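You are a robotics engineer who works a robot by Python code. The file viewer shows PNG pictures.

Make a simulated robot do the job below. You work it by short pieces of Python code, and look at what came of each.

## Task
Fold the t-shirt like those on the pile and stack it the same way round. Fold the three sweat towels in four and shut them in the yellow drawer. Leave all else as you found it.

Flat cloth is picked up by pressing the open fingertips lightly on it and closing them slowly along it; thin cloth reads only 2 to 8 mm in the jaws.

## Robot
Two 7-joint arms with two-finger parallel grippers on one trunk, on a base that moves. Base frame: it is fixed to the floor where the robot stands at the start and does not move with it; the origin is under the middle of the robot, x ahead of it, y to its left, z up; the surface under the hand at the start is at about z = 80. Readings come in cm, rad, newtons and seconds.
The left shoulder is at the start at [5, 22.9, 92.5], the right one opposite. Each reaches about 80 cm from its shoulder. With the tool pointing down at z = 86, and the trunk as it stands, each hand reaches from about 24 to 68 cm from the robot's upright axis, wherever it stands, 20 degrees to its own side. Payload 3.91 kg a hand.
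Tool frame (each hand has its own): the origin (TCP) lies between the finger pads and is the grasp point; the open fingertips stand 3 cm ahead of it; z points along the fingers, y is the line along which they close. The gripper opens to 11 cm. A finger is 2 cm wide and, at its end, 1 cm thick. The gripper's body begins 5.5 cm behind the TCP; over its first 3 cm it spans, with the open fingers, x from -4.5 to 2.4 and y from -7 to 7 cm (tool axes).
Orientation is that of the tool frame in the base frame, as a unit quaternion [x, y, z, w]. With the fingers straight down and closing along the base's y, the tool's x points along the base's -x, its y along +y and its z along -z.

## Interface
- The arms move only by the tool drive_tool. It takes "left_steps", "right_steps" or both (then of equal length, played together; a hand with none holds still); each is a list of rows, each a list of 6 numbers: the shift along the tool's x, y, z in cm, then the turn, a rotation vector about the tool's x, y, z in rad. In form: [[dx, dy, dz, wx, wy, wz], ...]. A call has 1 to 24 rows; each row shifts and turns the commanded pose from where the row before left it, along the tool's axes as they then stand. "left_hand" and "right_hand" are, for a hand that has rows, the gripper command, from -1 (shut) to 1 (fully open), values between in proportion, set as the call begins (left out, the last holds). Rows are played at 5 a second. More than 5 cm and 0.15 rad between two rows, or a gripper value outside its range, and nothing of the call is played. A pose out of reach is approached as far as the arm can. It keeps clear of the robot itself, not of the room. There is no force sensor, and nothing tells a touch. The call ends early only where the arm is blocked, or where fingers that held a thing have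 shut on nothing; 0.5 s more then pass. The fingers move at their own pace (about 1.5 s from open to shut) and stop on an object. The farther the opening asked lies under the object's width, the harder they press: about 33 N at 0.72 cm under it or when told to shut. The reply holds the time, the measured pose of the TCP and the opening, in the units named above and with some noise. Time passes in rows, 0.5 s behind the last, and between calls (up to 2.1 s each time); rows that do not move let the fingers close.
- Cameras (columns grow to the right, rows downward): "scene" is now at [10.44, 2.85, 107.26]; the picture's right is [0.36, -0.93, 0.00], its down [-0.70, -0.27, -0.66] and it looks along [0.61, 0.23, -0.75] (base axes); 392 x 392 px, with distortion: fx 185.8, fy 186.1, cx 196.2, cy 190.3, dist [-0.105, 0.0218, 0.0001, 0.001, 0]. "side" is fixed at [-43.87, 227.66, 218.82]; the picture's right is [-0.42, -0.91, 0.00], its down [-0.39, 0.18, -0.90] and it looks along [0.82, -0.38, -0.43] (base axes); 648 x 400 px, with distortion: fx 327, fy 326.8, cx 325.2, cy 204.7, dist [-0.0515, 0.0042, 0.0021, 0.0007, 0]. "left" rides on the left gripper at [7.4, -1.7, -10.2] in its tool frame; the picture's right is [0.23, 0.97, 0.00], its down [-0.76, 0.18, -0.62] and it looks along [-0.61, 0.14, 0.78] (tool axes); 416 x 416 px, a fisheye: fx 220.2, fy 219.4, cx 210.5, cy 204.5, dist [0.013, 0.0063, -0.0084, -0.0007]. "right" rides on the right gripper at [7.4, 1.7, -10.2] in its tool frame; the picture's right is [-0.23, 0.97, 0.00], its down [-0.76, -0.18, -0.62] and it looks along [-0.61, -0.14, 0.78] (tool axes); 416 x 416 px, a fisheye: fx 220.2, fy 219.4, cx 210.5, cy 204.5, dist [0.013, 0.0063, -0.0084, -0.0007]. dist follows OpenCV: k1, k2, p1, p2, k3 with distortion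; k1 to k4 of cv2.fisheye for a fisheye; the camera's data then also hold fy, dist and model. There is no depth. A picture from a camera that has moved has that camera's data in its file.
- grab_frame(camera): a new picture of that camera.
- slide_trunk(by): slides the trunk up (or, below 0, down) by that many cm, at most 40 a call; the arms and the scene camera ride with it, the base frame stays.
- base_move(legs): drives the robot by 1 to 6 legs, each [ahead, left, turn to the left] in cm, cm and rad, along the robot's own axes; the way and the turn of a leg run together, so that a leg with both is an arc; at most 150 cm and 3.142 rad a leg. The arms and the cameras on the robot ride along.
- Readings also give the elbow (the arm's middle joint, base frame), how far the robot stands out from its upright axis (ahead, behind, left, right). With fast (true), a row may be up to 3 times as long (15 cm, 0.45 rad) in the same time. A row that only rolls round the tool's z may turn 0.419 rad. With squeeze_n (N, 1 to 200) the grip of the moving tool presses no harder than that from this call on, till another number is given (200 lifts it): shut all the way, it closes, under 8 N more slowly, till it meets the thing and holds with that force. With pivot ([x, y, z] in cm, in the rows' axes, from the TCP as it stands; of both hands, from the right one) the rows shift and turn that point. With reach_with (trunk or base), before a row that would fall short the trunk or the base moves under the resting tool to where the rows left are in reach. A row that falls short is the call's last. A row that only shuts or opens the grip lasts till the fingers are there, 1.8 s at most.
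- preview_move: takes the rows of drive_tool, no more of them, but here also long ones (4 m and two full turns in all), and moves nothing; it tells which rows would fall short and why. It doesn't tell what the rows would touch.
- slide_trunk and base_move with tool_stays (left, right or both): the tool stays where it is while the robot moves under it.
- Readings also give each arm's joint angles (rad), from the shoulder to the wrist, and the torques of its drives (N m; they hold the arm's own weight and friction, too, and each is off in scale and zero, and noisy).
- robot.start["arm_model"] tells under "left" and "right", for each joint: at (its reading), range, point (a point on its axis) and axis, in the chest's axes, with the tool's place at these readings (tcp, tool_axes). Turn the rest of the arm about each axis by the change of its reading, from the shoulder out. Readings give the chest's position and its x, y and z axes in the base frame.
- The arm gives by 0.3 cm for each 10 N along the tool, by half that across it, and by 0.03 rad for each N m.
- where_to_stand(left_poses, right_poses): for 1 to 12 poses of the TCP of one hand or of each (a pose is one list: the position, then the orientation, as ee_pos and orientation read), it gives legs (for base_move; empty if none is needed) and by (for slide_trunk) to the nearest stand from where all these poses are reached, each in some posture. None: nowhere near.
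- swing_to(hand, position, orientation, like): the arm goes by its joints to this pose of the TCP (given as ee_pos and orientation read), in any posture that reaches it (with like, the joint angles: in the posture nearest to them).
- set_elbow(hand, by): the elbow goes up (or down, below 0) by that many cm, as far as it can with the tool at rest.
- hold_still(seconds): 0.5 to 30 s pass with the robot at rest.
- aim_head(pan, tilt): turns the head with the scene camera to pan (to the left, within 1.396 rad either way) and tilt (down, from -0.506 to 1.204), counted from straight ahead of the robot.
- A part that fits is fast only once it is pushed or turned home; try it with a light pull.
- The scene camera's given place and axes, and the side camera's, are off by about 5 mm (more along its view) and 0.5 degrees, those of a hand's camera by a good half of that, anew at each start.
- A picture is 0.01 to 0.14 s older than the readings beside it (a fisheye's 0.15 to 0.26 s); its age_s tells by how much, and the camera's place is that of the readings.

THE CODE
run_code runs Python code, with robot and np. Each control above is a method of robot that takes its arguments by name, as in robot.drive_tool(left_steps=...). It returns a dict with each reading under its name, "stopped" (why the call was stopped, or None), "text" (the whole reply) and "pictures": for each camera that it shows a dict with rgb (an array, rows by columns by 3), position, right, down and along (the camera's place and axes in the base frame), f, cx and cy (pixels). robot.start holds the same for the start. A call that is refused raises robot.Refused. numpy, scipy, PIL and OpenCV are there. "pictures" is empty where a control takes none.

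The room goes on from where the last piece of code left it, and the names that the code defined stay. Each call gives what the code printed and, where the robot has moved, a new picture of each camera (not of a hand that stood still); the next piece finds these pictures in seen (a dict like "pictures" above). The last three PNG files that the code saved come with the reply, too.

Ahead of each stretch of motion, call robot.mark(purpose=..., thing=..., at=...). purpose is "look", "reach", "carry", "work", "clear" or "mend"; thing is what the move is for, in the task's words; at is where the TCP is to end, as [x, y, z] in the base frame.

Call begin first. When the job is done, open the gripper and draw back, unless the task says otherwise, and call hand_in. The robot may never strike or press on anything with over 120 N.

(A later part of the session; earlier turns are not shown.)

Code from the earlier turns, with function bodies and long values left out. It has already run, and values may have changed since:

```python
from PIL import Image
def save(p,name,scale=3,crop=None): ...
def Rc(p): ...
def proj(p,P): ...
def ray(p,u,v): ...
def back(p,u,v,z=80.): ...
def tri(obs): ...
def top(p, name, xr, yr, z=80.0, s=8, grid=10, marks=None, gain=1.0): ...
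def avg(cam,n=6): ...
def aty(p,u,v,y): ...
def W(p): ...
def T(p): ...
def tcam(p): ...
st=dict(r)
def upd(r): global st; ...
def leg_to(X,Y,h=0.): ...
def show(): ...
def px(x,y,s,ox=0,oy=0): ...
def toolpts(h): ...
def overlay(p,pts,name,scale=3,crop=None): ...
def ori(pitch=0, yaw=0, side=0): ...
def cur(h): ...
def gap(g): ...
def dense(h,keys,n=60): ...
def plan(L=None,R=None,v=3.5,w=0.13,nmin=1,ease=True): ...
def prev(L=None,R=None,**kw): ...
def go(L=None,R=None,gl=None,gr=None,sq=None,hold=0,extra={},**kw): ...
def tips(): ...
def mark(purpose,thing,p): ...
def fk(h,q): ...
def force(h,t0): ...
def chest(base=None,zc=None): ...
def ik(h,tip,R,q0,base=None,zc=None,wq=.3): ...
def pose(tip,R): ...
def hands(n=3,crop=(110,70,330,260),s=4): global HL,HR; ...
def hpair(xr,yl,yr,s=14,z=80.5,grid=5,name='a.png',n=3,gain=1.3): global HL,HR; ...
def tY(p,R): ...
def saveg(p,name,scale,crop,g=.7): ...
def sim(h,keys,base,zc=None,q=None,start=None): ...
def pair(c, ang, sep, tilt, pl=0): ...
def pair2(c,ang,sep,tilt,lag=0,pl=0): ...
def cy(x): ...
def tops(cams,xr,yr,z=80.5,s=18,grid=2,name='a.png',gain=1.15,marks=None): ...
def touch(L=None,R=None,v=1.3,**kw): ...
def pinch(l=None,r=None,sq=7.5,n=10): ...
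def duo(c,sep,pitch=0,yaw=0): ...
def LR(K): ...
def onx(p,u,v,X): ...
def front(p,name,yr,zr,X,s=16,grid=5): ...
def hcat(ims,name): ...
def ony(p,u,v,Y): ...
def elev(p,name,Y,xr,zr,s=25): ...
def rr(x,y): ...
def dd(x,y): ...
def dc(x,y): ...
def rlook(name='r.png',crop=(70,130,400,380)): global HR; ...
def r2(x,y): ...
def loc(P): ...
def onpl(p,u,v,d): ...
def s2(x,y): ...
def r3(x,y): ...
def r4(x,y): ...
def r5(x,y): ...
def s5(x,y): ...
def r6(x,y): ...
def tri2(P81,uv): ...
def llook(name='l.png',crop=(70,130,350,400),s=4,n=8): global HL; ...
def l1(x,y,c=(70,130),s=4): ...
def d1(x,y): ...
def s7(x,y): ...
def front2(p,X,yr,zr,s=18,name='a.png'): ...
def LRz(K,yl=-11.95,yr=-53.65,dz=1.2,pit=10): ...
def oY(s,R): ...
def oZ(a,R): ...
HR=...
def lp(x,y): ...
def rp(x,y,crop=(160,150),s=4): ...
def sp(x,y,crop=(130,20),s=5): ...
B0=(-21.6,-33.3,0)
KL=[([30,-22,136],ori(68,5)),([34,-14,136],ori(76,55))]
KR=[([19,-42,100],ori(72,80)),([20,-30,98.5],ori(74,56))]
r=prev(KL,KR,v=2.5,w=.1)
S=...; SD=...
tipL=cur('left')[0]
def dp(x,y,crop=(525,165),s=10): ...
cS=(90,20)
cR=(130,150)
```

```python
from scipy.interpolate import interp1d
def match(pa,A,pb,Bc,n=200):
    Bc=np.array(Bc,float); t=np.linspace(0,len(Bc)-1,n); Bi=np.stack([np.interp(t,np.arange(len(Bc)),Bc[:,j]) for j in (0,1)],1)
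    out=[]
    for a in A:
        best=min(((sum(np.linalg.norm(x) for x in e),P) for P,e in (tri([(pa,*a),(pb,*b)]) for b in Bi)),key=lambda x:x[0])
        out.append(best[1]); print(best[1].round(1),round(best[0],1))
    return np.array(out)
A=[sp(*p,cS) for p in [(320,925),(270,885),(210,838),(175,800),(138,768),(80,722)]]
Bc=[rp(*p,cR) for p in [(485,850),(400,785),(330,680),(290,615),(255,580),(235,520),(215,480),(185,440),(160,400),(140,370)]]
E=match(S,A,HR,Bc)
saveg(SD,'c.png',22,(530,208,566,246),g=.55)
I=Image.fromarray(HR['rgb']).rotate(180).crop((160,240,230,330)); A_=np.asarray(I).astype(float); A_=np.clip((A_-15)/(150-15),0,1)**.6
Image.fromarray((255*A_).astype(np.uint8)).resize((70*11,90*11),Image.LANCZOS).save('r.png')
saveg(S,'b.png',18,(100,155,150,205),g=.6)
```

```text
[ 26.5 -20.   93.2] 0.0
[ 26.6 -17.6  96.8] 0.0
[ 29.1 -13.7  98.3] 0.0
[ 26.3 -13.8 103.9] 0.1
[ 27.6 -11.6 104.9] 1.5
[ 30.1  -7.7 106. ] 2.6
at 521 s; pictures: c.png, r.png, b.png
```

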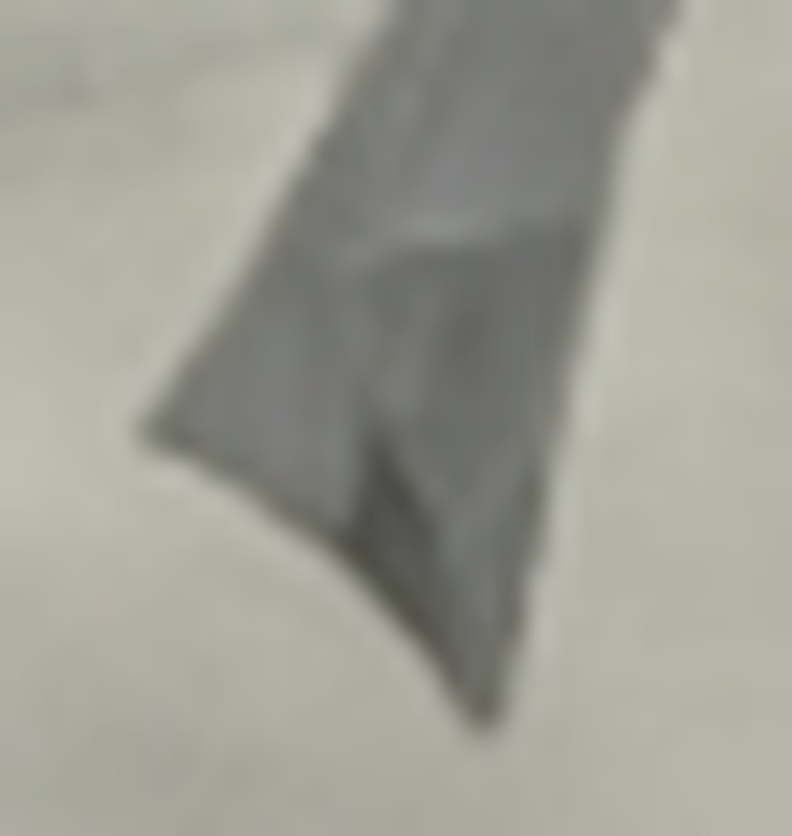

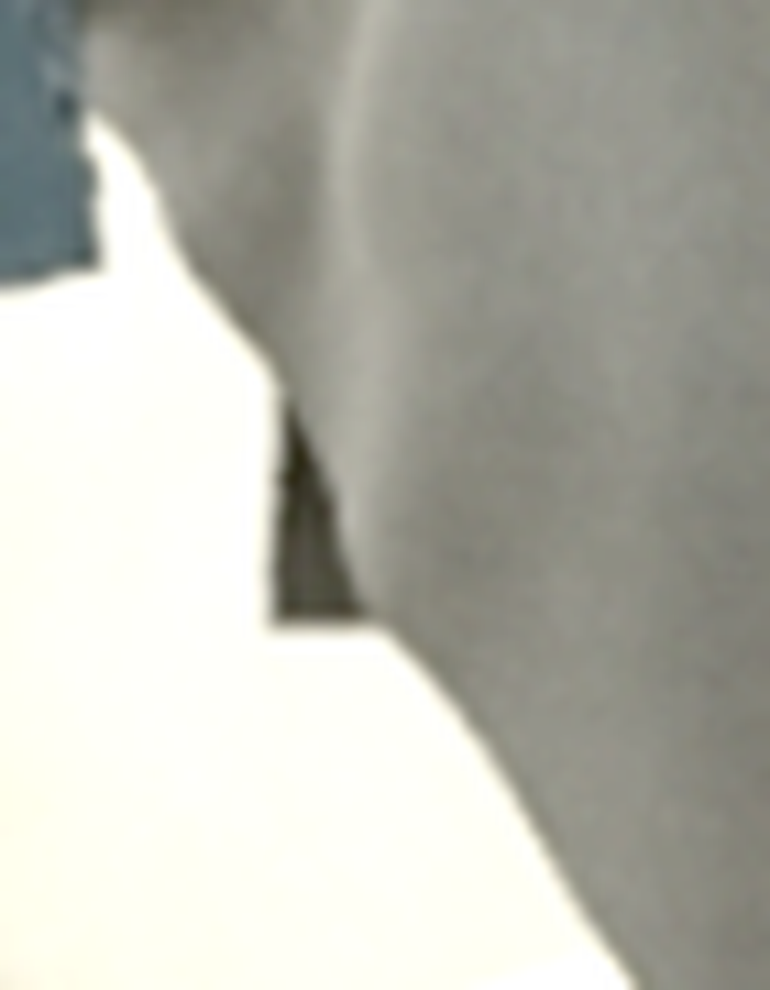

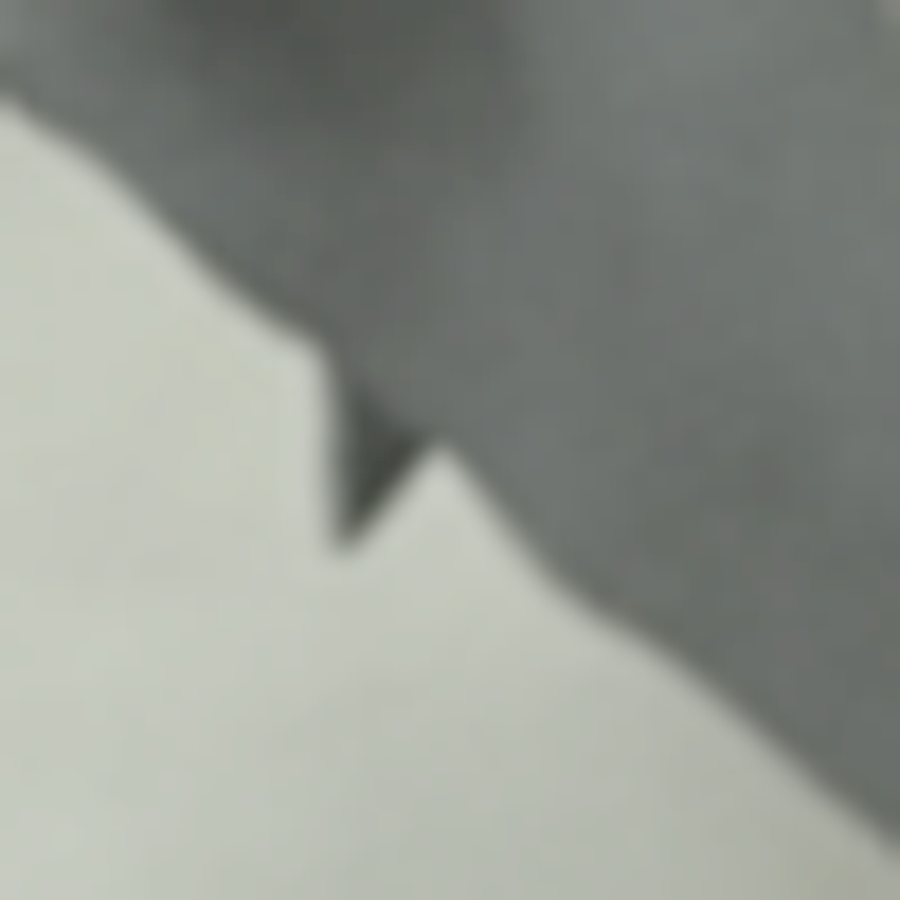

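```python
a=np.cross(ray(S,*sp(340,552,(100,155),18)),ray(S,*sp(440,440,(100,155),18)))
b=np.cross(ray(HR,*rp(272,628,(160,240),11)),ray(HR,*rp(380,626,(160,240),11)))
c=np.cross(ray(SD,*sp(355,545,(530,208),22)),ray(SD,*sp(150,430,(530,208),22)))
for u,v in ((a,b),(a,c),(b,c)):
    d=np.cross(u,v); d/=np.linalg.norm(d); d*=np.sign(d[0]); print(d.round(2),np.degrees(np.arctan2(d[1],d[0])).round())
KR=[([21,-20,98],ori(75,38)),([23.5,-11.5,97.5],ori(76,22))]
r0=prev(None,KR+[([34,-7.2,96.6],ori(76,22))],v=3)
r0=prev(None,[([21,-20,98],ori(75,42)),([24,-12.5,97.5],ori(76,30)),([34,-7.0,96.6],ori(76,30))],v=3)
r0=prev(None,KR+[([34,-7.2,96.6],ori(76,22)),([30,-20,112],ori(60,55)),([24,-37,135],ori(58,90))],v=4.5,w=.14)
```

```text
[ 0.97 -0.18 -0.16] -10.0
[ 0.97 -0.24 -0.1 ] -14.0
[ 0.92 -0.36 -0.17] -22.0
12 rows; every row is in reach
12 rows; every row is in reach
21 rows; right hand would fall short: row 10, 11, 12, 13, 14, 15, 16, 17, 18, 19, 20, 21 (row 10: the arm would meet the robot's body; short by 1.2 cm and 0.035 rad; another posture of the arm reaches the last pose; with reach_with the robot looks for a place from which the rows are in reach)
at 521 s; pictures: scene, side
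```

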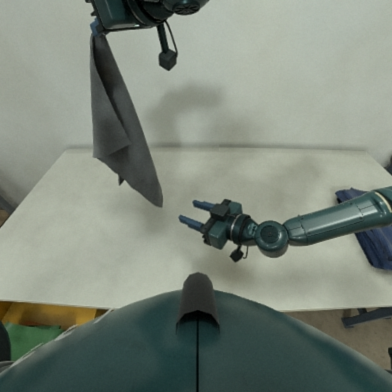

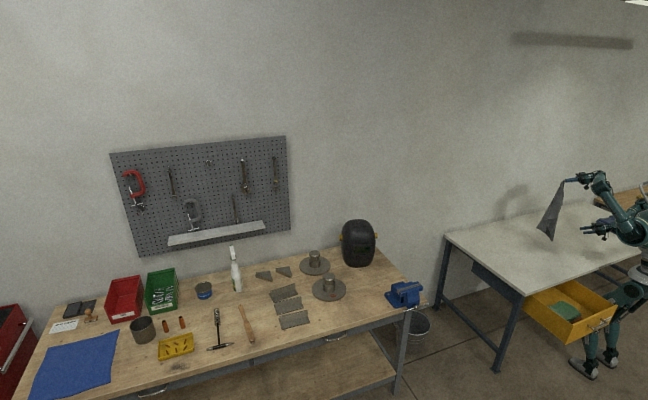

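```python
print(np.round(st['left_joint angles'],2),np.round(st['right_joint angles'],2))
A0=[([21,-20,98],ori(75,38)),([23.5,-11.5,97.5],ori(76,22)),([34,-7.2,96.6],ori(76,22))]
for B_ in ([([30,-22,99],ori(72,48)),([25,-42,104],ori(60,80)),([22,-52.5,113.5],ori(25,90))],
           [([33,-15,98],ori(76,55)),([28,-32,106],ori(65,85)),([24,-37,135],ori(58,90))],
           [([30,-22,99],ori(72,48)),([25,-40,106],ori(62,80)),([24,-37,135],ori(58,90))]):
    r0=prev(None,A0+B_,v=4.5,w=.14)
sim('right',A0+B_,B0)
```

```text
[ 2.32  0.21 -1.96  1.48  1.05 -2.01  1.78] [ 1.45  0.69 -2.12  2.19  2.54  0.63 -1.22]
22 rows; right hand would fall short: row 10, 11, 12, 13, 14, 15, 16, 17, 18, 19, 20, 21, 22 (row 10: joint 5 at its end (1 is at the shoulder); short by 1.6 cm and 0.035 rad; another posture of the arm reaches the last pose; with reach_with the robot looks for a place from which the rows are in reach)
24 rows; right hand would fall short: row 11, 12, 13, 14, 15, 16, 17, 18, 19, 20, 21, 22, 23, 24 (row 11: joint 5 at its end (1 is at the shoulder); short by 2.8 cm and 0.14 rad; another posture of the arm reaches the last pose; with reach_with the robot looks for a place from which the rows are in reach)
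24 rows; right hand would fall short: row 10, 11, 12, 13, 14, 15, 16, 17, 18, 19, 20, 21, 22, 23, 24 (row 10: joint 5 at its end (1 is at the shoulder); short by 1.8 cm and 0.035 rad; another posture of the arm reaches the last pose; with reach_with the robot looks for a place from which the rows are in reach)
  right [ 21 -20  98] [ 1.    0.28 -1.71  2.01  2.8   1.13 -1.68] 0.0 0.0 elb [  9. -63. 105.]
  right [ 24. -12.  98.] [ 0.92 -0.16 -1.66  1.56  2.75  1.37 -1.64] 0.0 0.0 elb [  7. -49. 103.]
  right [34. -7. 97.] [ 1.   -0.33 -1.58  1.03  2.8   1.   -1.58] 0.0 0.0 elb [  8. -44. 107.]
  right [ 30 -22  99] [ 1.7   0.2  -2.27  1.81  2.8   0.73 -0.89] 0.0 0.0 elb [ 14. -61. 125.]
  right [ 25 -40 106] [ 1.84  0.94 -2.1   1.9   2.78 -0.47 -1.36] 0.0 0.0 elb [  3. -80. 126.]
  right [ 24 -37 135] [ 2.27  0.71 -1.8   1.49  2.8  -1.12 -0.85] 0.0 0.0 elb [  3. -75. 138.]
at 521 s; pictures: scene, side
```

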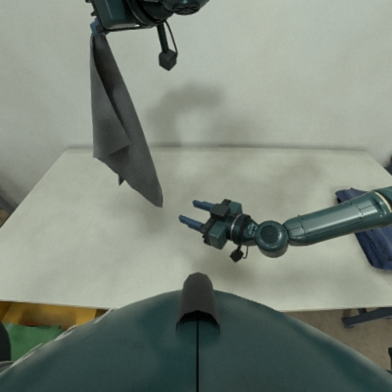

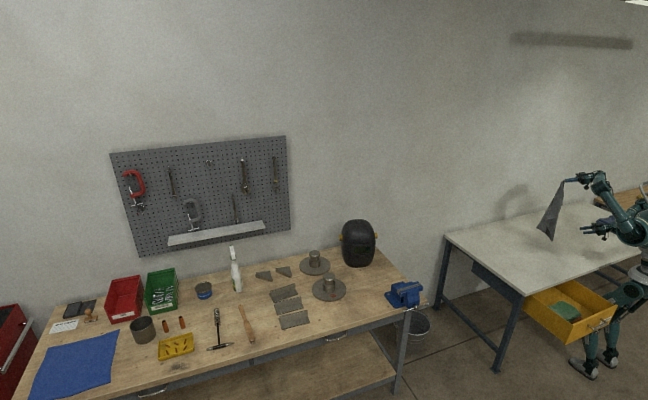

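```python
A0=[([21,-20,98],ori(77,38)),([23.5,-11.5,97],ori(80,22)),([34,-7.2,96.6],ori(80,22))]
for B_ in ([([29,-18,98],ori(88,45)),([23,-36,100],ori(85,85)),([23,-40,115],ori(66,95)),([24,-37,135],ori(58,90))],
           [([27,-16,98],ori(85,45)),([21,-32,102],ori(85,85)),([22,-38,118],ori(70,95)),([24,-37,135],ori(58,90))],
           [([27,-16,100],ori(92,45)),([22,-30,108],ori(95,85)),([22,-36,122],ori(75,95)),([24,-37,135],ori(58,90))],):
    r0=prev(None,A0+B_,v=4.5,w=.14)
sim('right',A0+B_,B0)
```

```text
25 rows; every row is in reach
25 rows; every row is in reach
24 rows; every row is in reach
  right [ 21 -20  98] [ 1.26  0.2  -1.97  2.    2.8   1.22 -1.36] 0.0 0.0 elb [ 12. -61. 112.]
  right [ 24. -12.  97.] [ 1.07 -0.19 -1.86  1.53  2.8   1.43 -1.41] 0.0 0.0 elb [  9. -48. 107.]
  right [34. -7. 97.] [ 1.04 -0.34 -1.69  1.    2.76  1.02 -1.44] 0.0 0.0 elb [  8. -44. 107.]
  right [ 27 -16 100] [ 1.07  0.2  -1.78  1.68  2.35  0.84 -1.23] 0.0 0.0 elb [ 10. -61. 107.]
  right [ 22 -30 108] [ 1.85  0.5  -2.51  1.84  1.27  0.95  0.25] 0.0 0.0 elb [ 11. -70. 128.]
  right [ 22 -36 122] [ 2.38  0.66 -2.51  1.81  0.57  0.89  1.22] 0.0 0.0 elb [  2. -74. 139.]
  right [ 24 -37 135] [ 2.68  0.48 -2.51  1.49  0.33  1.11  1.82] 0.0 0.0 elb [ -3. -69. 147.]
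at 521 s; pictures: scene, side
```

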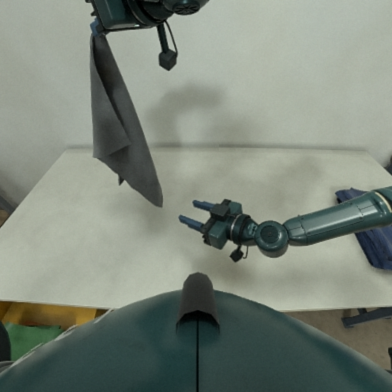

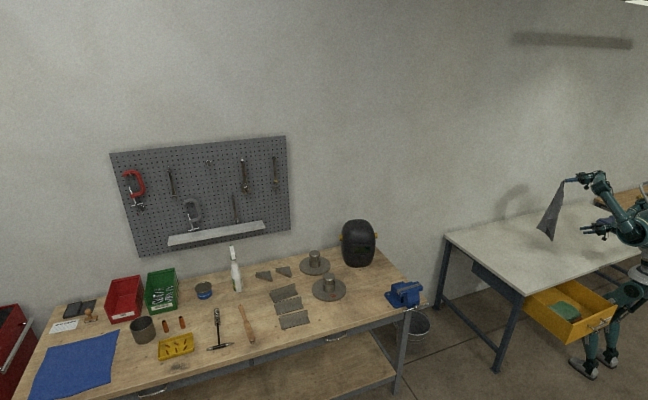

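```python
KR=[([21,-20,98],ori(77,38)),([24.5,-11.0,97.3],ori(80,20))]
r=prev(None,KR+[([34,-7.4,96.6],ori(80,20))],v=3)
if 'every row' in r['text']:
    mark('reach','grey sweat towel',[34,-7.4,96.6])
    go(None,KR,v=3)
    tips()
    HR0=HR
    S=tcam(avg('scene',4)); saveg(S,'b.png',10,(85,130,185,230),g=.7)
    rlook('r.png',crop=(110,170,310,390))
    SD=tcam(avg('side',6)); saveg(SD,'c.png',16,(530,205,590,255),g=.6)
```

```text
12 rows; every row is in reach
left tip [ 34.01 -14.01 135.99] z [ 0.55  0.8  -0.24] y [-0.82  0.57  0.01] gap 0.39 tq [13.53, 1.5, 3.87, -3.91, -0.99, -0.2, -0.01]
right tip [ 24.58 -10.97  97.32] z [ 0.93  0.33 -0.18] y [-0.34  0.94  0.01] gap 4.97 tq [10.04, -5.18, 4.83, 3.48, -0.89, -0.12, -0.04]
at 524 s; pictures: scene, right, side, b.png, r.png, c.png
```

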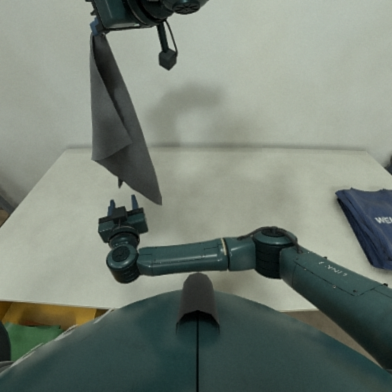

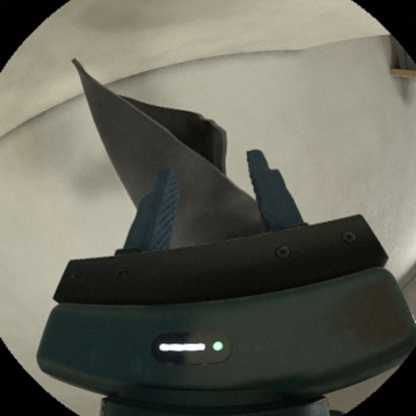

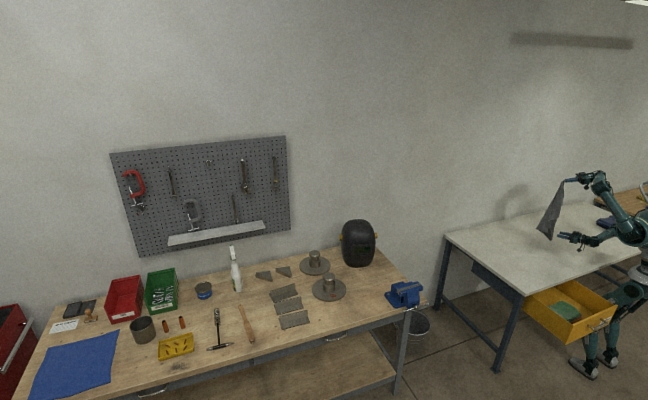

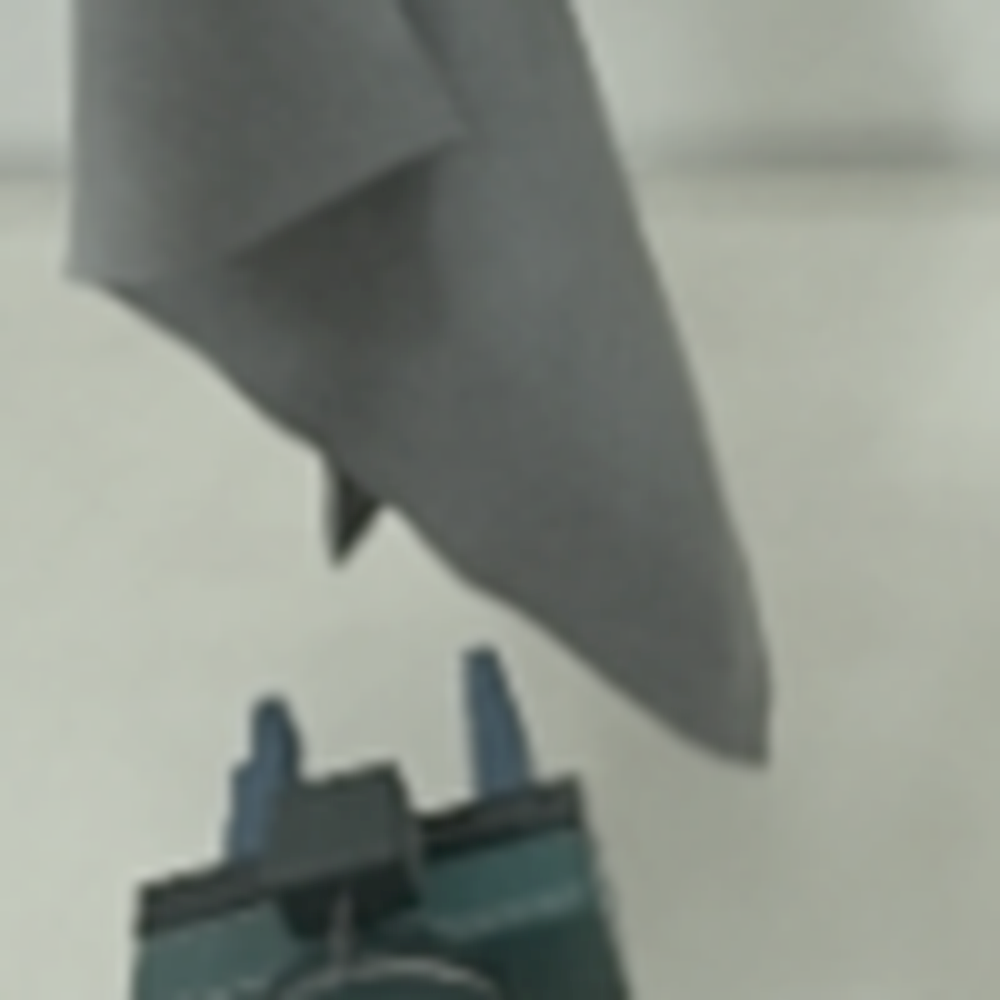

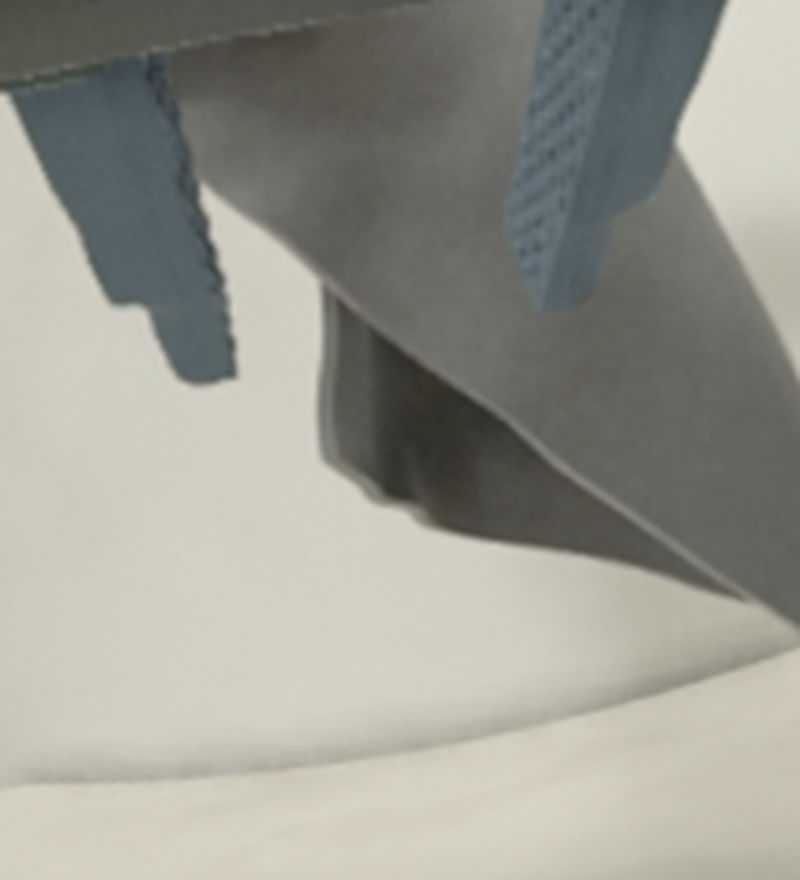

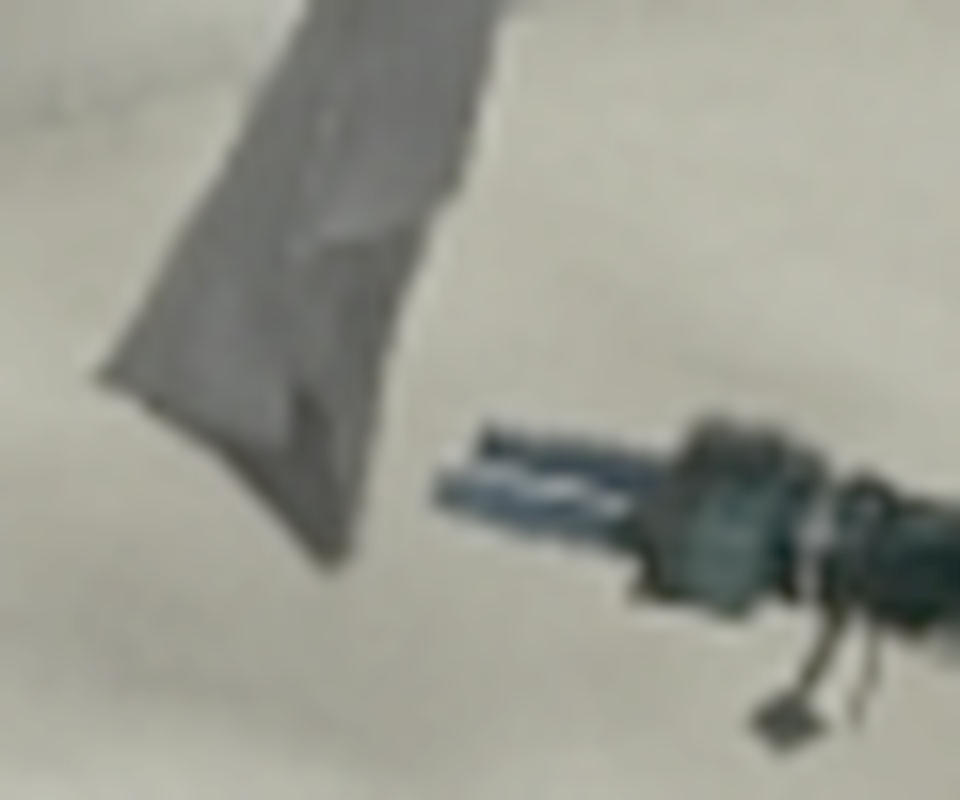

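```python
cS=(85,130); cR=(110,170)
PD,e=tri([(S,*sp(337,568,cS,10)),(HR,*rp(322,458,cR))]); print('D',PD.round(2),e)
PD2,e=tri([(HR0,*rp(220,586,(130,150))),(HR,*rp(322,458,cR))]); print('D two hand views',PD2.round(2),e)
A=[sp(*p,cS,10) for p in [(700,745),(600,680),(530,620),(460,580),(390,505),(320,450),(260,405),(200,350)]]
Bc=[rp(*p,cR) for p in [(800,630),(700,560),(560,465),(500,415),(400,345),(325,280),(260,220),(205,180)]]
E=match(S,A,HR,Bc)
print('tip in scene',((proj(S,cur('right')[0])+.5-cS)*10).round())
for i in range(3):
    p=tcam(avg('right',1)); I=Image.fromarray(p['rgb']).rotate(180).crop((170,230,240,320)); 
    g=np.asarray(I).astype(float).mean(2); m=g<110; ys,xs=np.nonzero(m[50:,10:]); print(xs.min(),ys.max())
```

```text
D [31.44 -7.63 96.12] [array([-1.7,  0.2]), array([-5.5,  0.1])]
D two hand views [32.12 -6.89 96.11] [array([0.6, 1.3]), array([-1. , -2.4])]
[ 31.2 -17.8  88.5] 15.9
[ 31.8 -15.7  90.5] 0.0
[ 32.1 -13.7  93.1] 0.3
[ 31.7 -12.   95.4] 0.1
[ 32.5 -10.2  97.9] 0.1
[ 32.6  -8.6 100.2] 0.1
[ 32.4  -7.3 102.2] 0.1
[ 32.7  -6.  104.1] 0.2
tip in scene [348. 707.]
10 26
10 26
10 26
at 524 s; pictures: none, as the robot has not moved
```

```python
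off=np.array([-2.5,0])
PD,e=tri([(S,*(np.array(sp(337,568,cS,10))+off)),(HR,*rp(322,458,cR))]); print('D',PD.round(2),e)
PD,e=tri([(S,*(np.array(sp(337,568,cS,10))+off)),(HR,*rp(322,458,cR)),(HR0,*rp(220,586,(130,150)))]); print('D',PD.round(2),e)
E=match(S,[np.array(a)+off for a in A[2:]],HR,Bc)
for yw in (5,10,15):
    prev(None,[([29.5,-7.0,96.9],ori(80,yw)),([34.3,-6.3,96.4],ori(80,yw))],v=2)
print(np.round(st['right_joint angles'],2))
```

```text
D [31.41 -7.25 96.21] [array([-0.5,  0.1]), array([-1.6,  0. ])]
D [31.79 -7.16 96.02] [array([-0.2, -0.4]), array([-2.5, -2.3]), array([1.3, 0.8])]
[ 31.4 -13.2  93.8] 0.2
[ 31.  -11.6  96.1] 0.1
[31.9 -9.7 98.5] 0.3
[ 31.9  -8.2 100.8] 0.2
[ 31.7  -7.  102.8] 0.1
[ 32.1  -5.6 104.6] 0.1
7 rows; right hand would fall short: row 3, 4, 5, 6, 7 (row 3: the arm would meet the robot's body; short by 1.6 cm and 0.052 rad; no clear posture reaches the last pose from here; it does with the base 7.1 cm ahead and 7.1 to the left; it does with the tool turned by [0.052, 0.367, 0.367] rad about the base axes; with reach_with the robot looks for a place from which the rows are in reach)
7 rows; right hand would fall short: row 3, 4, 5, 6, 7 (row 3: the arm would meet the robot's body; short by 1.0 cm and 0.017 rad; no clear posture reaches the last pose from here; it does with the base 7.1 cm ahead and 7.1 to the left; it does with the tool turned by [0.052, 0.0, 0.262] rad about the base axes; with reach_with the robot looks for a place from which the rows are in reach)
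7 rows; right hand would fall short: row 4, 6, 7 (row 4: the arm would meet the robot's body; short by 1.8 cm and 0.017 rad; the last pose is in reach with the trunk moved by -20.0 cm; with reach_with the robot looks for a place from which the rows are in reach)
[ 0.87 -0.19 -1.65  1.48  2.64  1.35 -1.6 ]
at 524 s; pictures: scene, side
```

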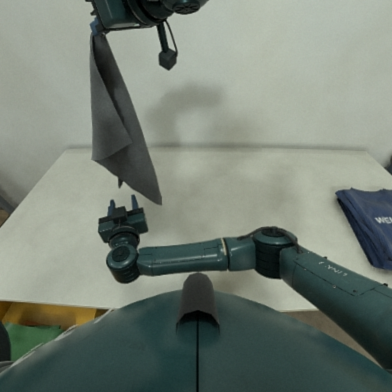

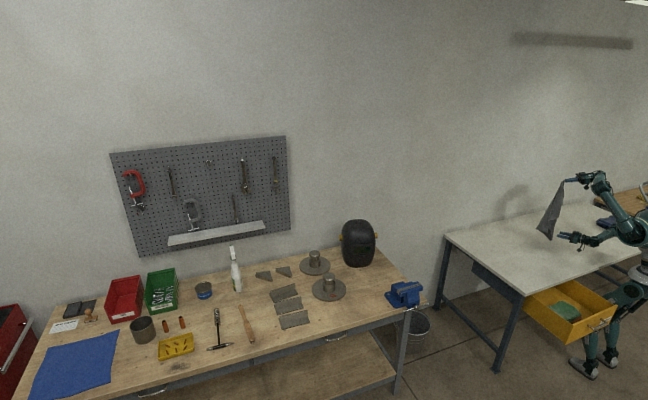

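```python
K1=[([30.0,-7.5,96.9],ori(80,21))]
r=prev(None,K1+[([33.8,-6.9,96.7],ori(80,21))],v=2)
if 'every row' in r['text']:
    go(None,K1,v=2,gr=3.7)
    tips()
    HR1=HR
    S=tcam(avg('scene',3)); saveg(S,'b.png',16,(95,160,150,215),g=.7)
    rlook('r.png',crop=(130,190,290,340))
    SD=tcam(avg('side',4)); saveg(SD,'c.png',20,(532,215,577,250),g=.6)
```

```text
7 rows; every row is in reach
left tip [ 34.02 -14.04 136.01] z [ 0.56  0.8  -0.24] y [-0.82  0.57  0.01] gap 0.39 tq [12.97, 1.95, 3.69, -3.57, -0.95, -0.25, 0.05]
right tip [29.89 -7.51 96.97] z [ 0.92  0.35 -0.17] y [-0.36  0.93 -0.  ] gap 3.68 tq [10.62, -7.09, 3.34, 3.77, -0.77, -0.24, 0.01]
at 525 s; pictures: scene, right, side, b.png, r.png, c.png
```

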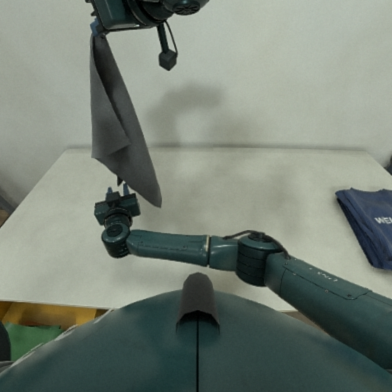

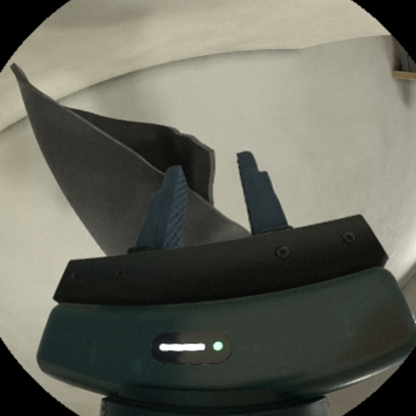

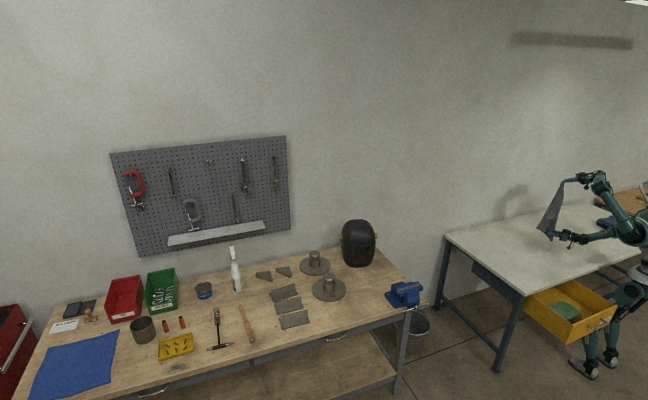

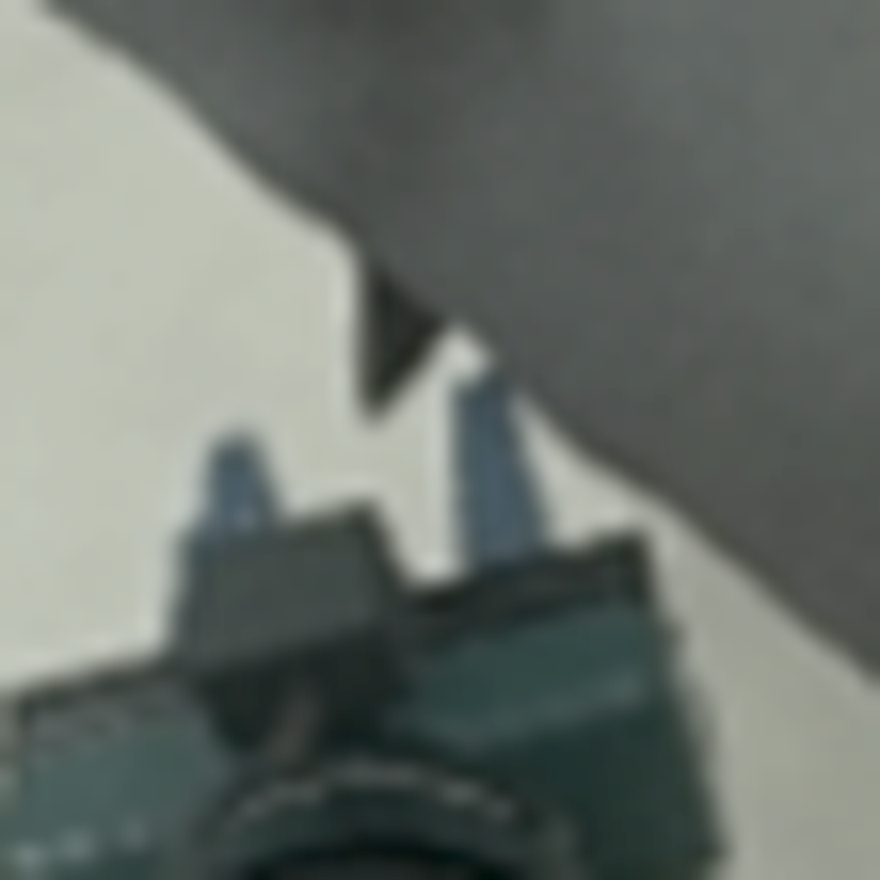

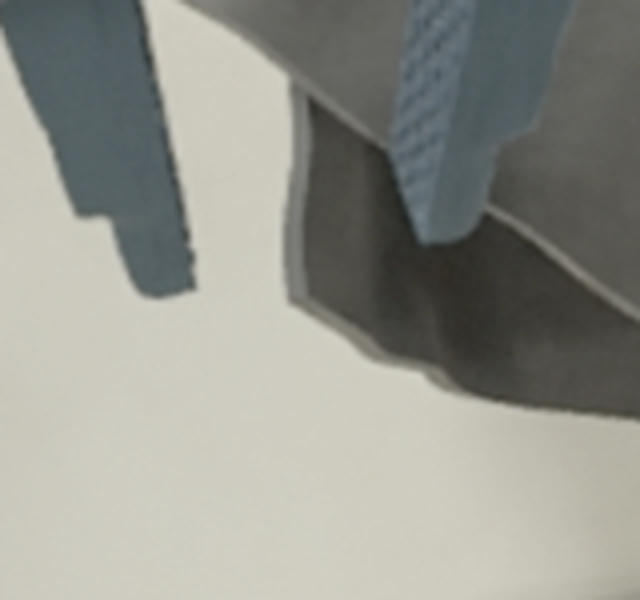

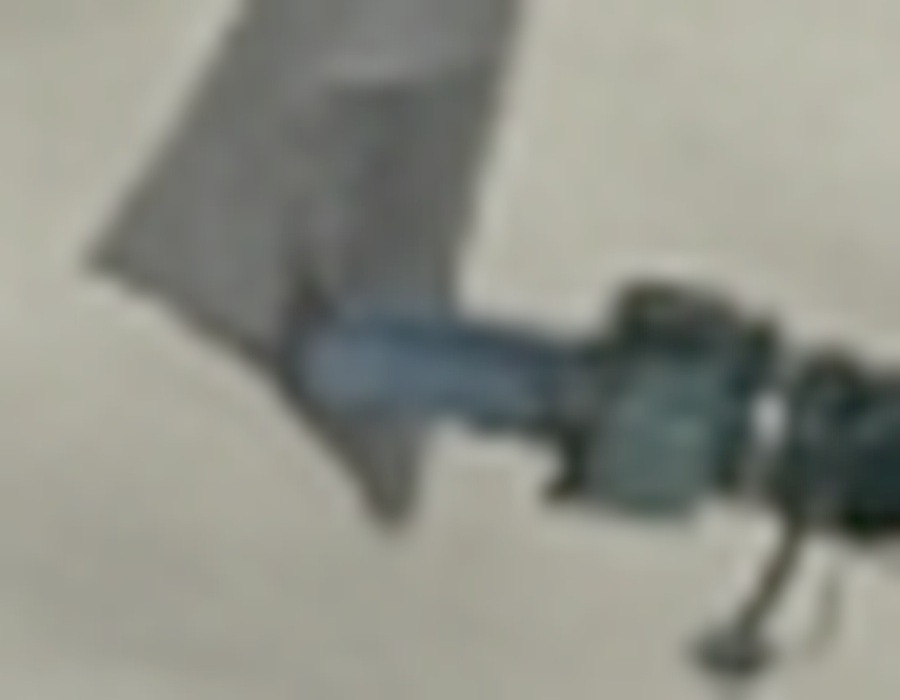

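```python
PD,e=tri([(S,*(np.array(sp(372,420,(95,160),16))+off)),(HR,*rp(292,300,(130,190)))]); print('D',PD.round(2),e)
tp,Rr=cur('right'); print('in tool',(Rr.T@(PD-tp)).round(2))
tgt=np.array([PD[0]+2.3,PD[1]+0.35,PD[2]+0.55]); print(tgt)
K1=[(tgt,ori(80,21))]
r=prev(None,K1,v=1.3)
if 'every row' in r['text'] and abs(PD[0]-31.6)<1 and abs(PD[1]+7.2)<.8:
    go(None,K1,v=1.3)
    tips()
    S=tcam(avg('scene',2)); saveg(S,'b.png',16,(95,160,150,215),g=.7)
    rlook('r.png',crop=(130,190,290,340))
```

```text
D [31.85 -6.83 96.13] [array([-0.7,  0. ]), array([-3. , -0.1])]
in tool [ 0.47 -0.06  2.19]
[34.14854952 -6.47838565 96.68059499]
5 rows; every row is in reach
left tip [ 34.03 -14.03 136.04] z [ 0.56  0.8  -0.24] y [-0.82  0.57  0.01] gap 0.39 tq [12.84, 1.5, 3.72, -3.27, -0.95, -0.28, 0.07]
right tip [34.26 -6.47 96.68] z [ 0.92  0.35 -0.17] y [-0.36  0.93 -0.  ] gap 3.68 tq [11.62, -6.55, 3.69, 2.53, -0.72, 0.04, 0.04]
at 529 s; pictures: scene, right, side, b.png, r.png
```

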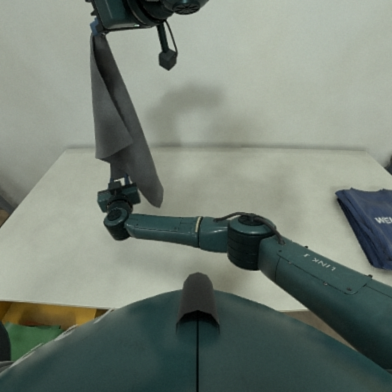

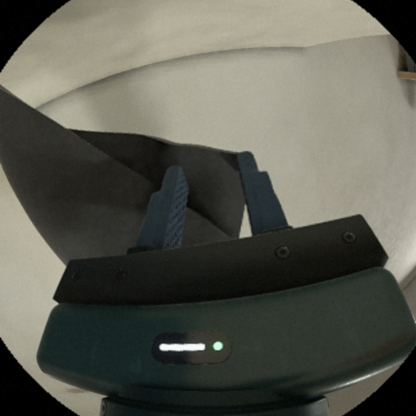

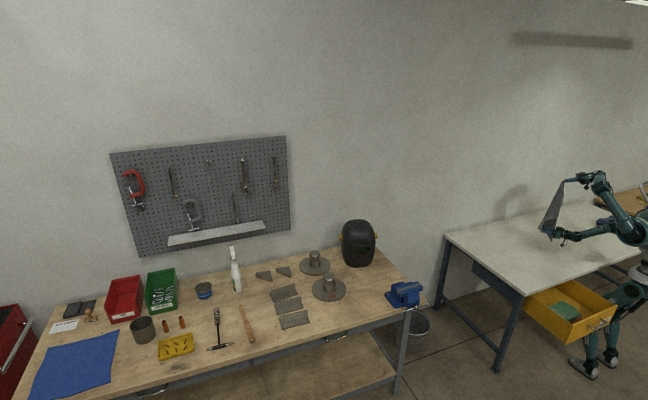

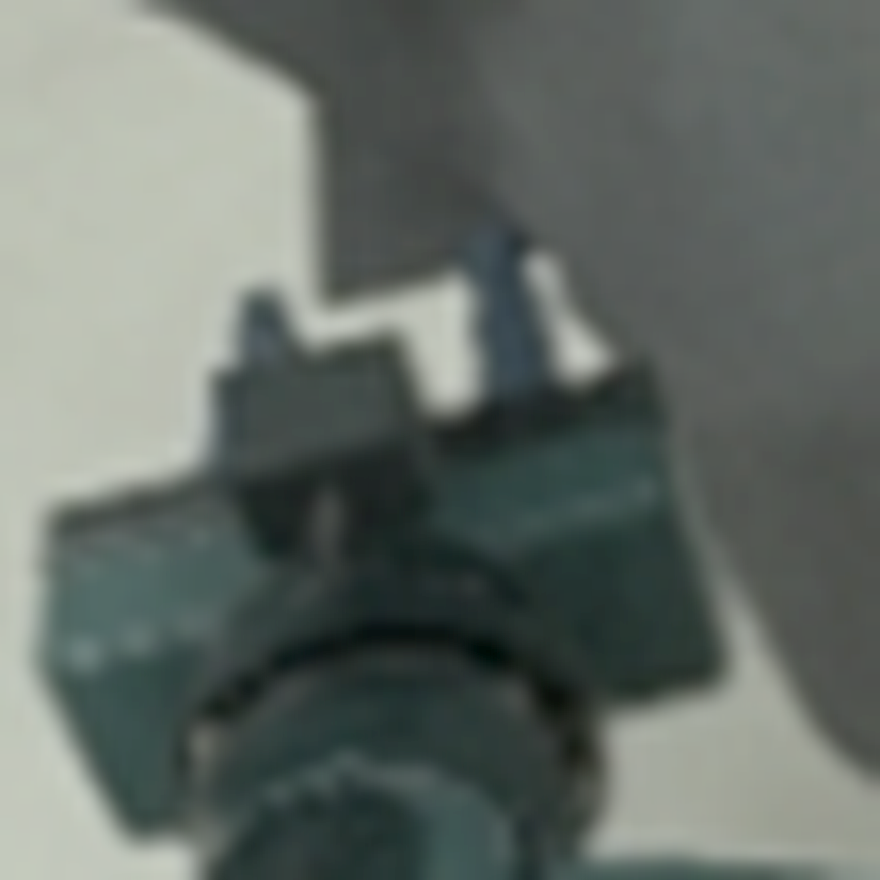

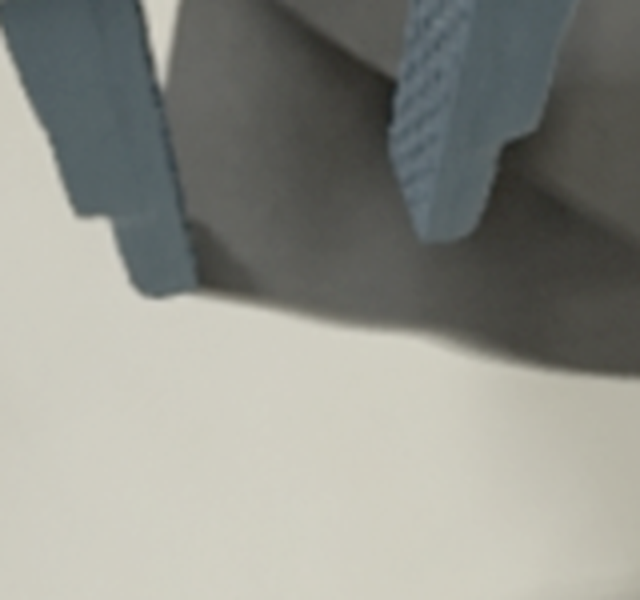

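```python
S=tcam(avg('scene',3)); saveg(S,'b.png',11,(85,130,175,220),g=.65)
HR=tcam(avg('right',4))
I=Image.fromarray(HR['rgb']).rotate(180).crop((130,160,416,380)); A_=np.asarray(I).astype(float); A_=np.clip((A_-10)/(150-10),0,1)**.55
Image.fromarray((255*A_).astype(np.uint8)).resize((286*4,220*4),Image.LANCZOS).save('r.png')
SD=tcam(avg('side',6)); saveg(SD,'c.png',20,(532,205,577,250),g=.55)
```

```text
at 531 s; pictures: b.png, r.png, c.png
```

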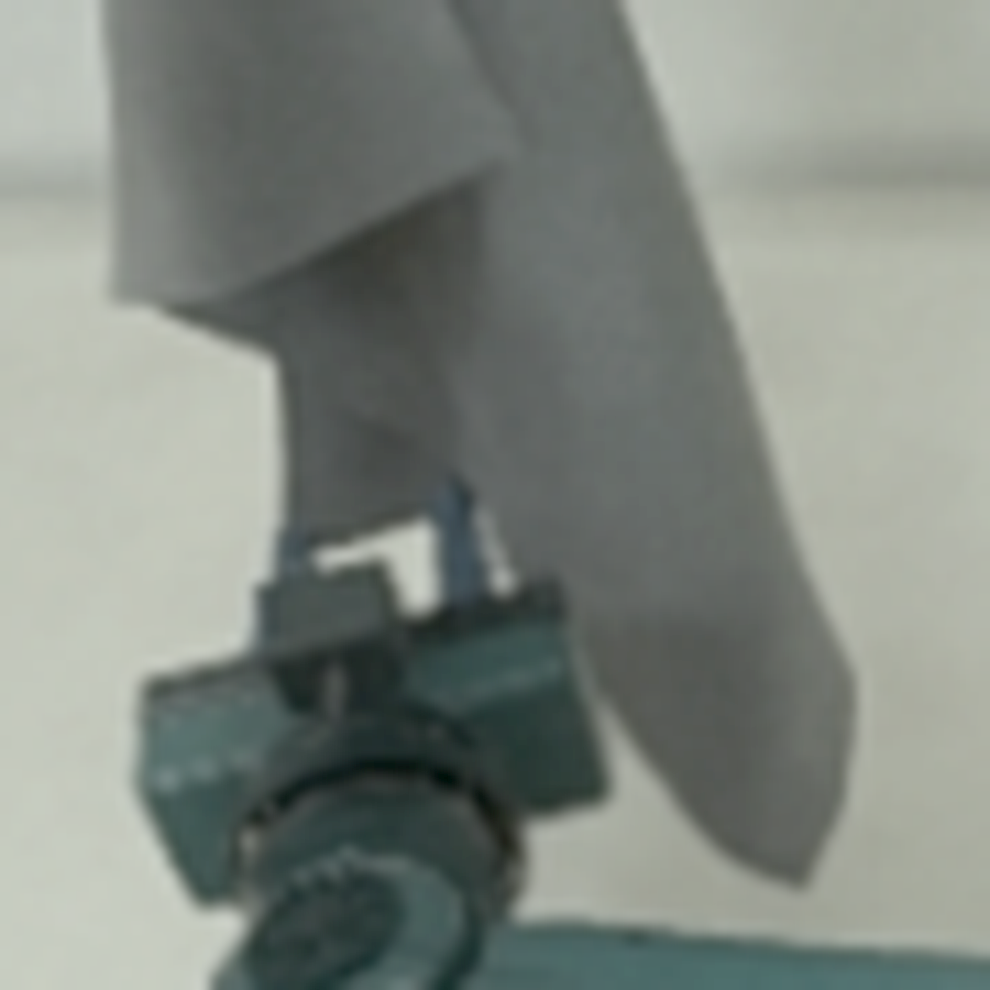

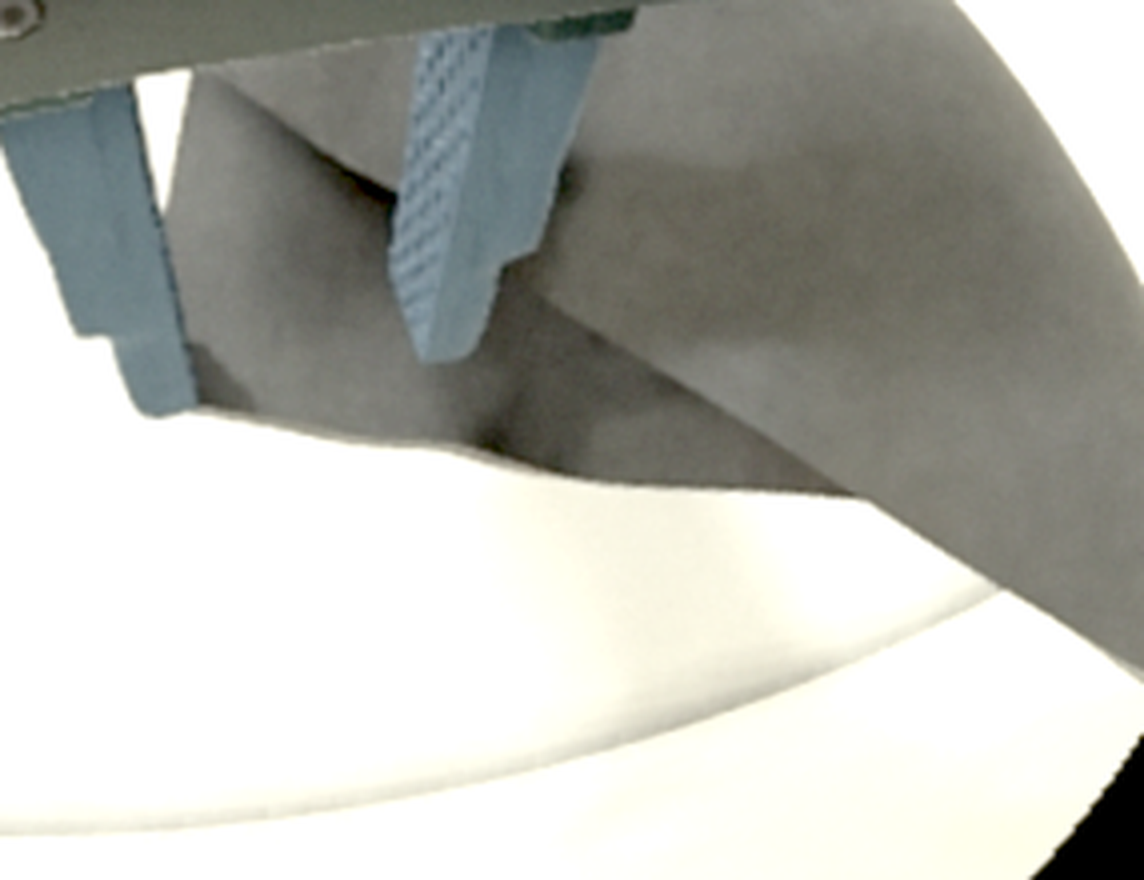

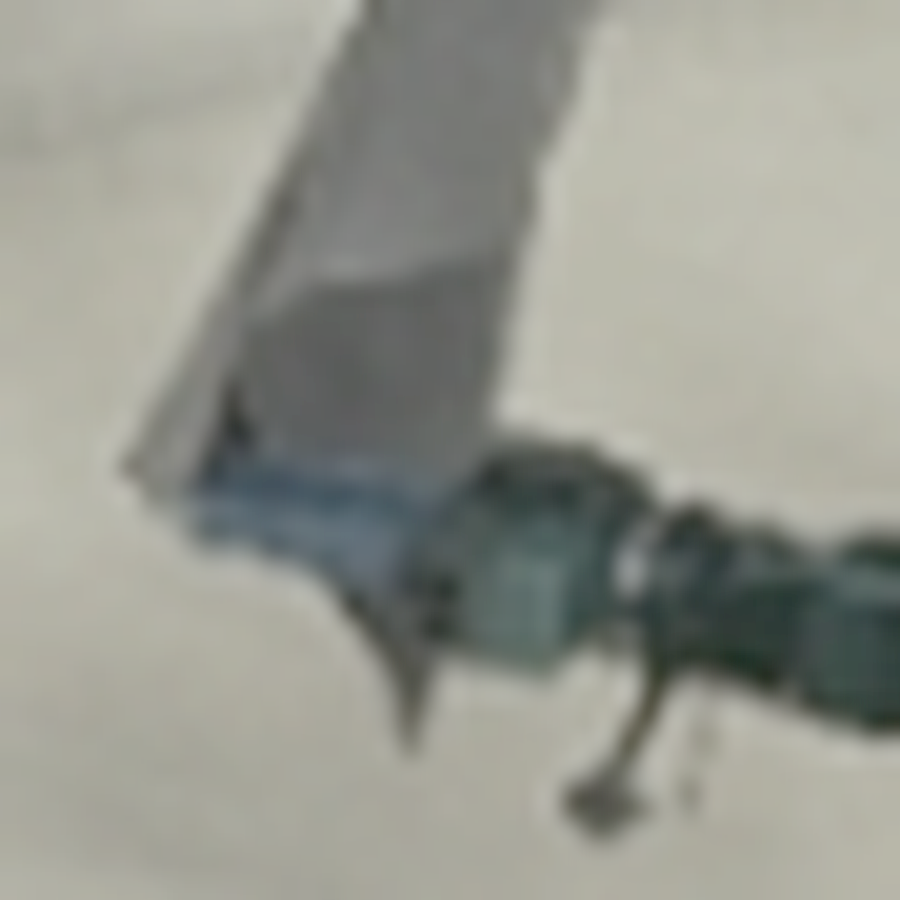

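```python
for tp,yw,pt in (([34,-14,136],85,88),([34,-12,136],95,95),([32,-12,136],100,100),([30,-12,136],110,100),([34,-10,136],80,80),([30,-10,136],95,90)):
    print(tp,yw,pt,end=': '); prev([(tp,ori(pt,yw))],None,v=2,w=.08)
sim('left',[([34,-14,136],ori(82,70)),([32,-12,136],ori(95,95))],B0)
print(st['left_elbow'] if 'left_elbow' in st else [k for k in st])
```

```text
[34, -14, 136] 85 88: 9 rows; every row is in reach
[34, -12, 136] 95 95: 11 rows; left hand would fall short: row 8, 9, 10 (row 8: joint 3, 6 at its end (1 is at the shoulder); short by 0.2 cm and 0.087 rad; another posture of the arm reaches the last pose; with reach_with the robot looks for a place from which the rows are in reach)
[32, -12, 136] 100 100: 13 rows; left hand would fall short: row 8, 9, 10, 11, 12 (row 8: joint 3, 6 at its end (1 is at the shoulder); short by 0.2 cm and 0.07 rad; another posture of the arm reaches the last pose; with reach_with the robot looks for a place from which the rows are in reach)
[30, -12, 136] 110 100: 14 rows; left hand would fall short: row 8, 9, 10, 11, 12, 13 (row 8: joint 3, 6 at its end (1 is at the shoulder); short by 0.1 cm and 0.087 rad; no clear posture reaches the last pose from here; it does with the base 10.0 cm ahead and 0.0 to the left; it does with the tool turned by [-0.017, 0.035, -0.262] rad about the base axes; with reach_with the robot looks for a place from which the rows are in reach)
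[34, -10, 136] 80 80: 7 rows; every row is in reach
[30, -10, 136] 95 90: 11 rows; left hand would fall short: row 8, 9, 10 (row 8: joint 3, 6 at its end (1 is at the shoulder); short by 0.1 cm and 0.052 rad; another posture of the arm reaches the last pose; with reach_with the robot looks for a place from which the rows are in reach)
  left [ 34 -14 136] [ 2.42 -0.08 -2.37  1.22  1.38 -1.95  1.88] 0.0 0.0 elb [  5. -14. 144.]
  left [ 32 -12 136] [ 2.42 -0.11 -2.51  1.21  1.41 -1.95  1.9 ] 1.39 0.367 elb [  5. -15. 144.]
[48.8, -6.11, 142.3]
at 531 s; pictures: scene, side
```

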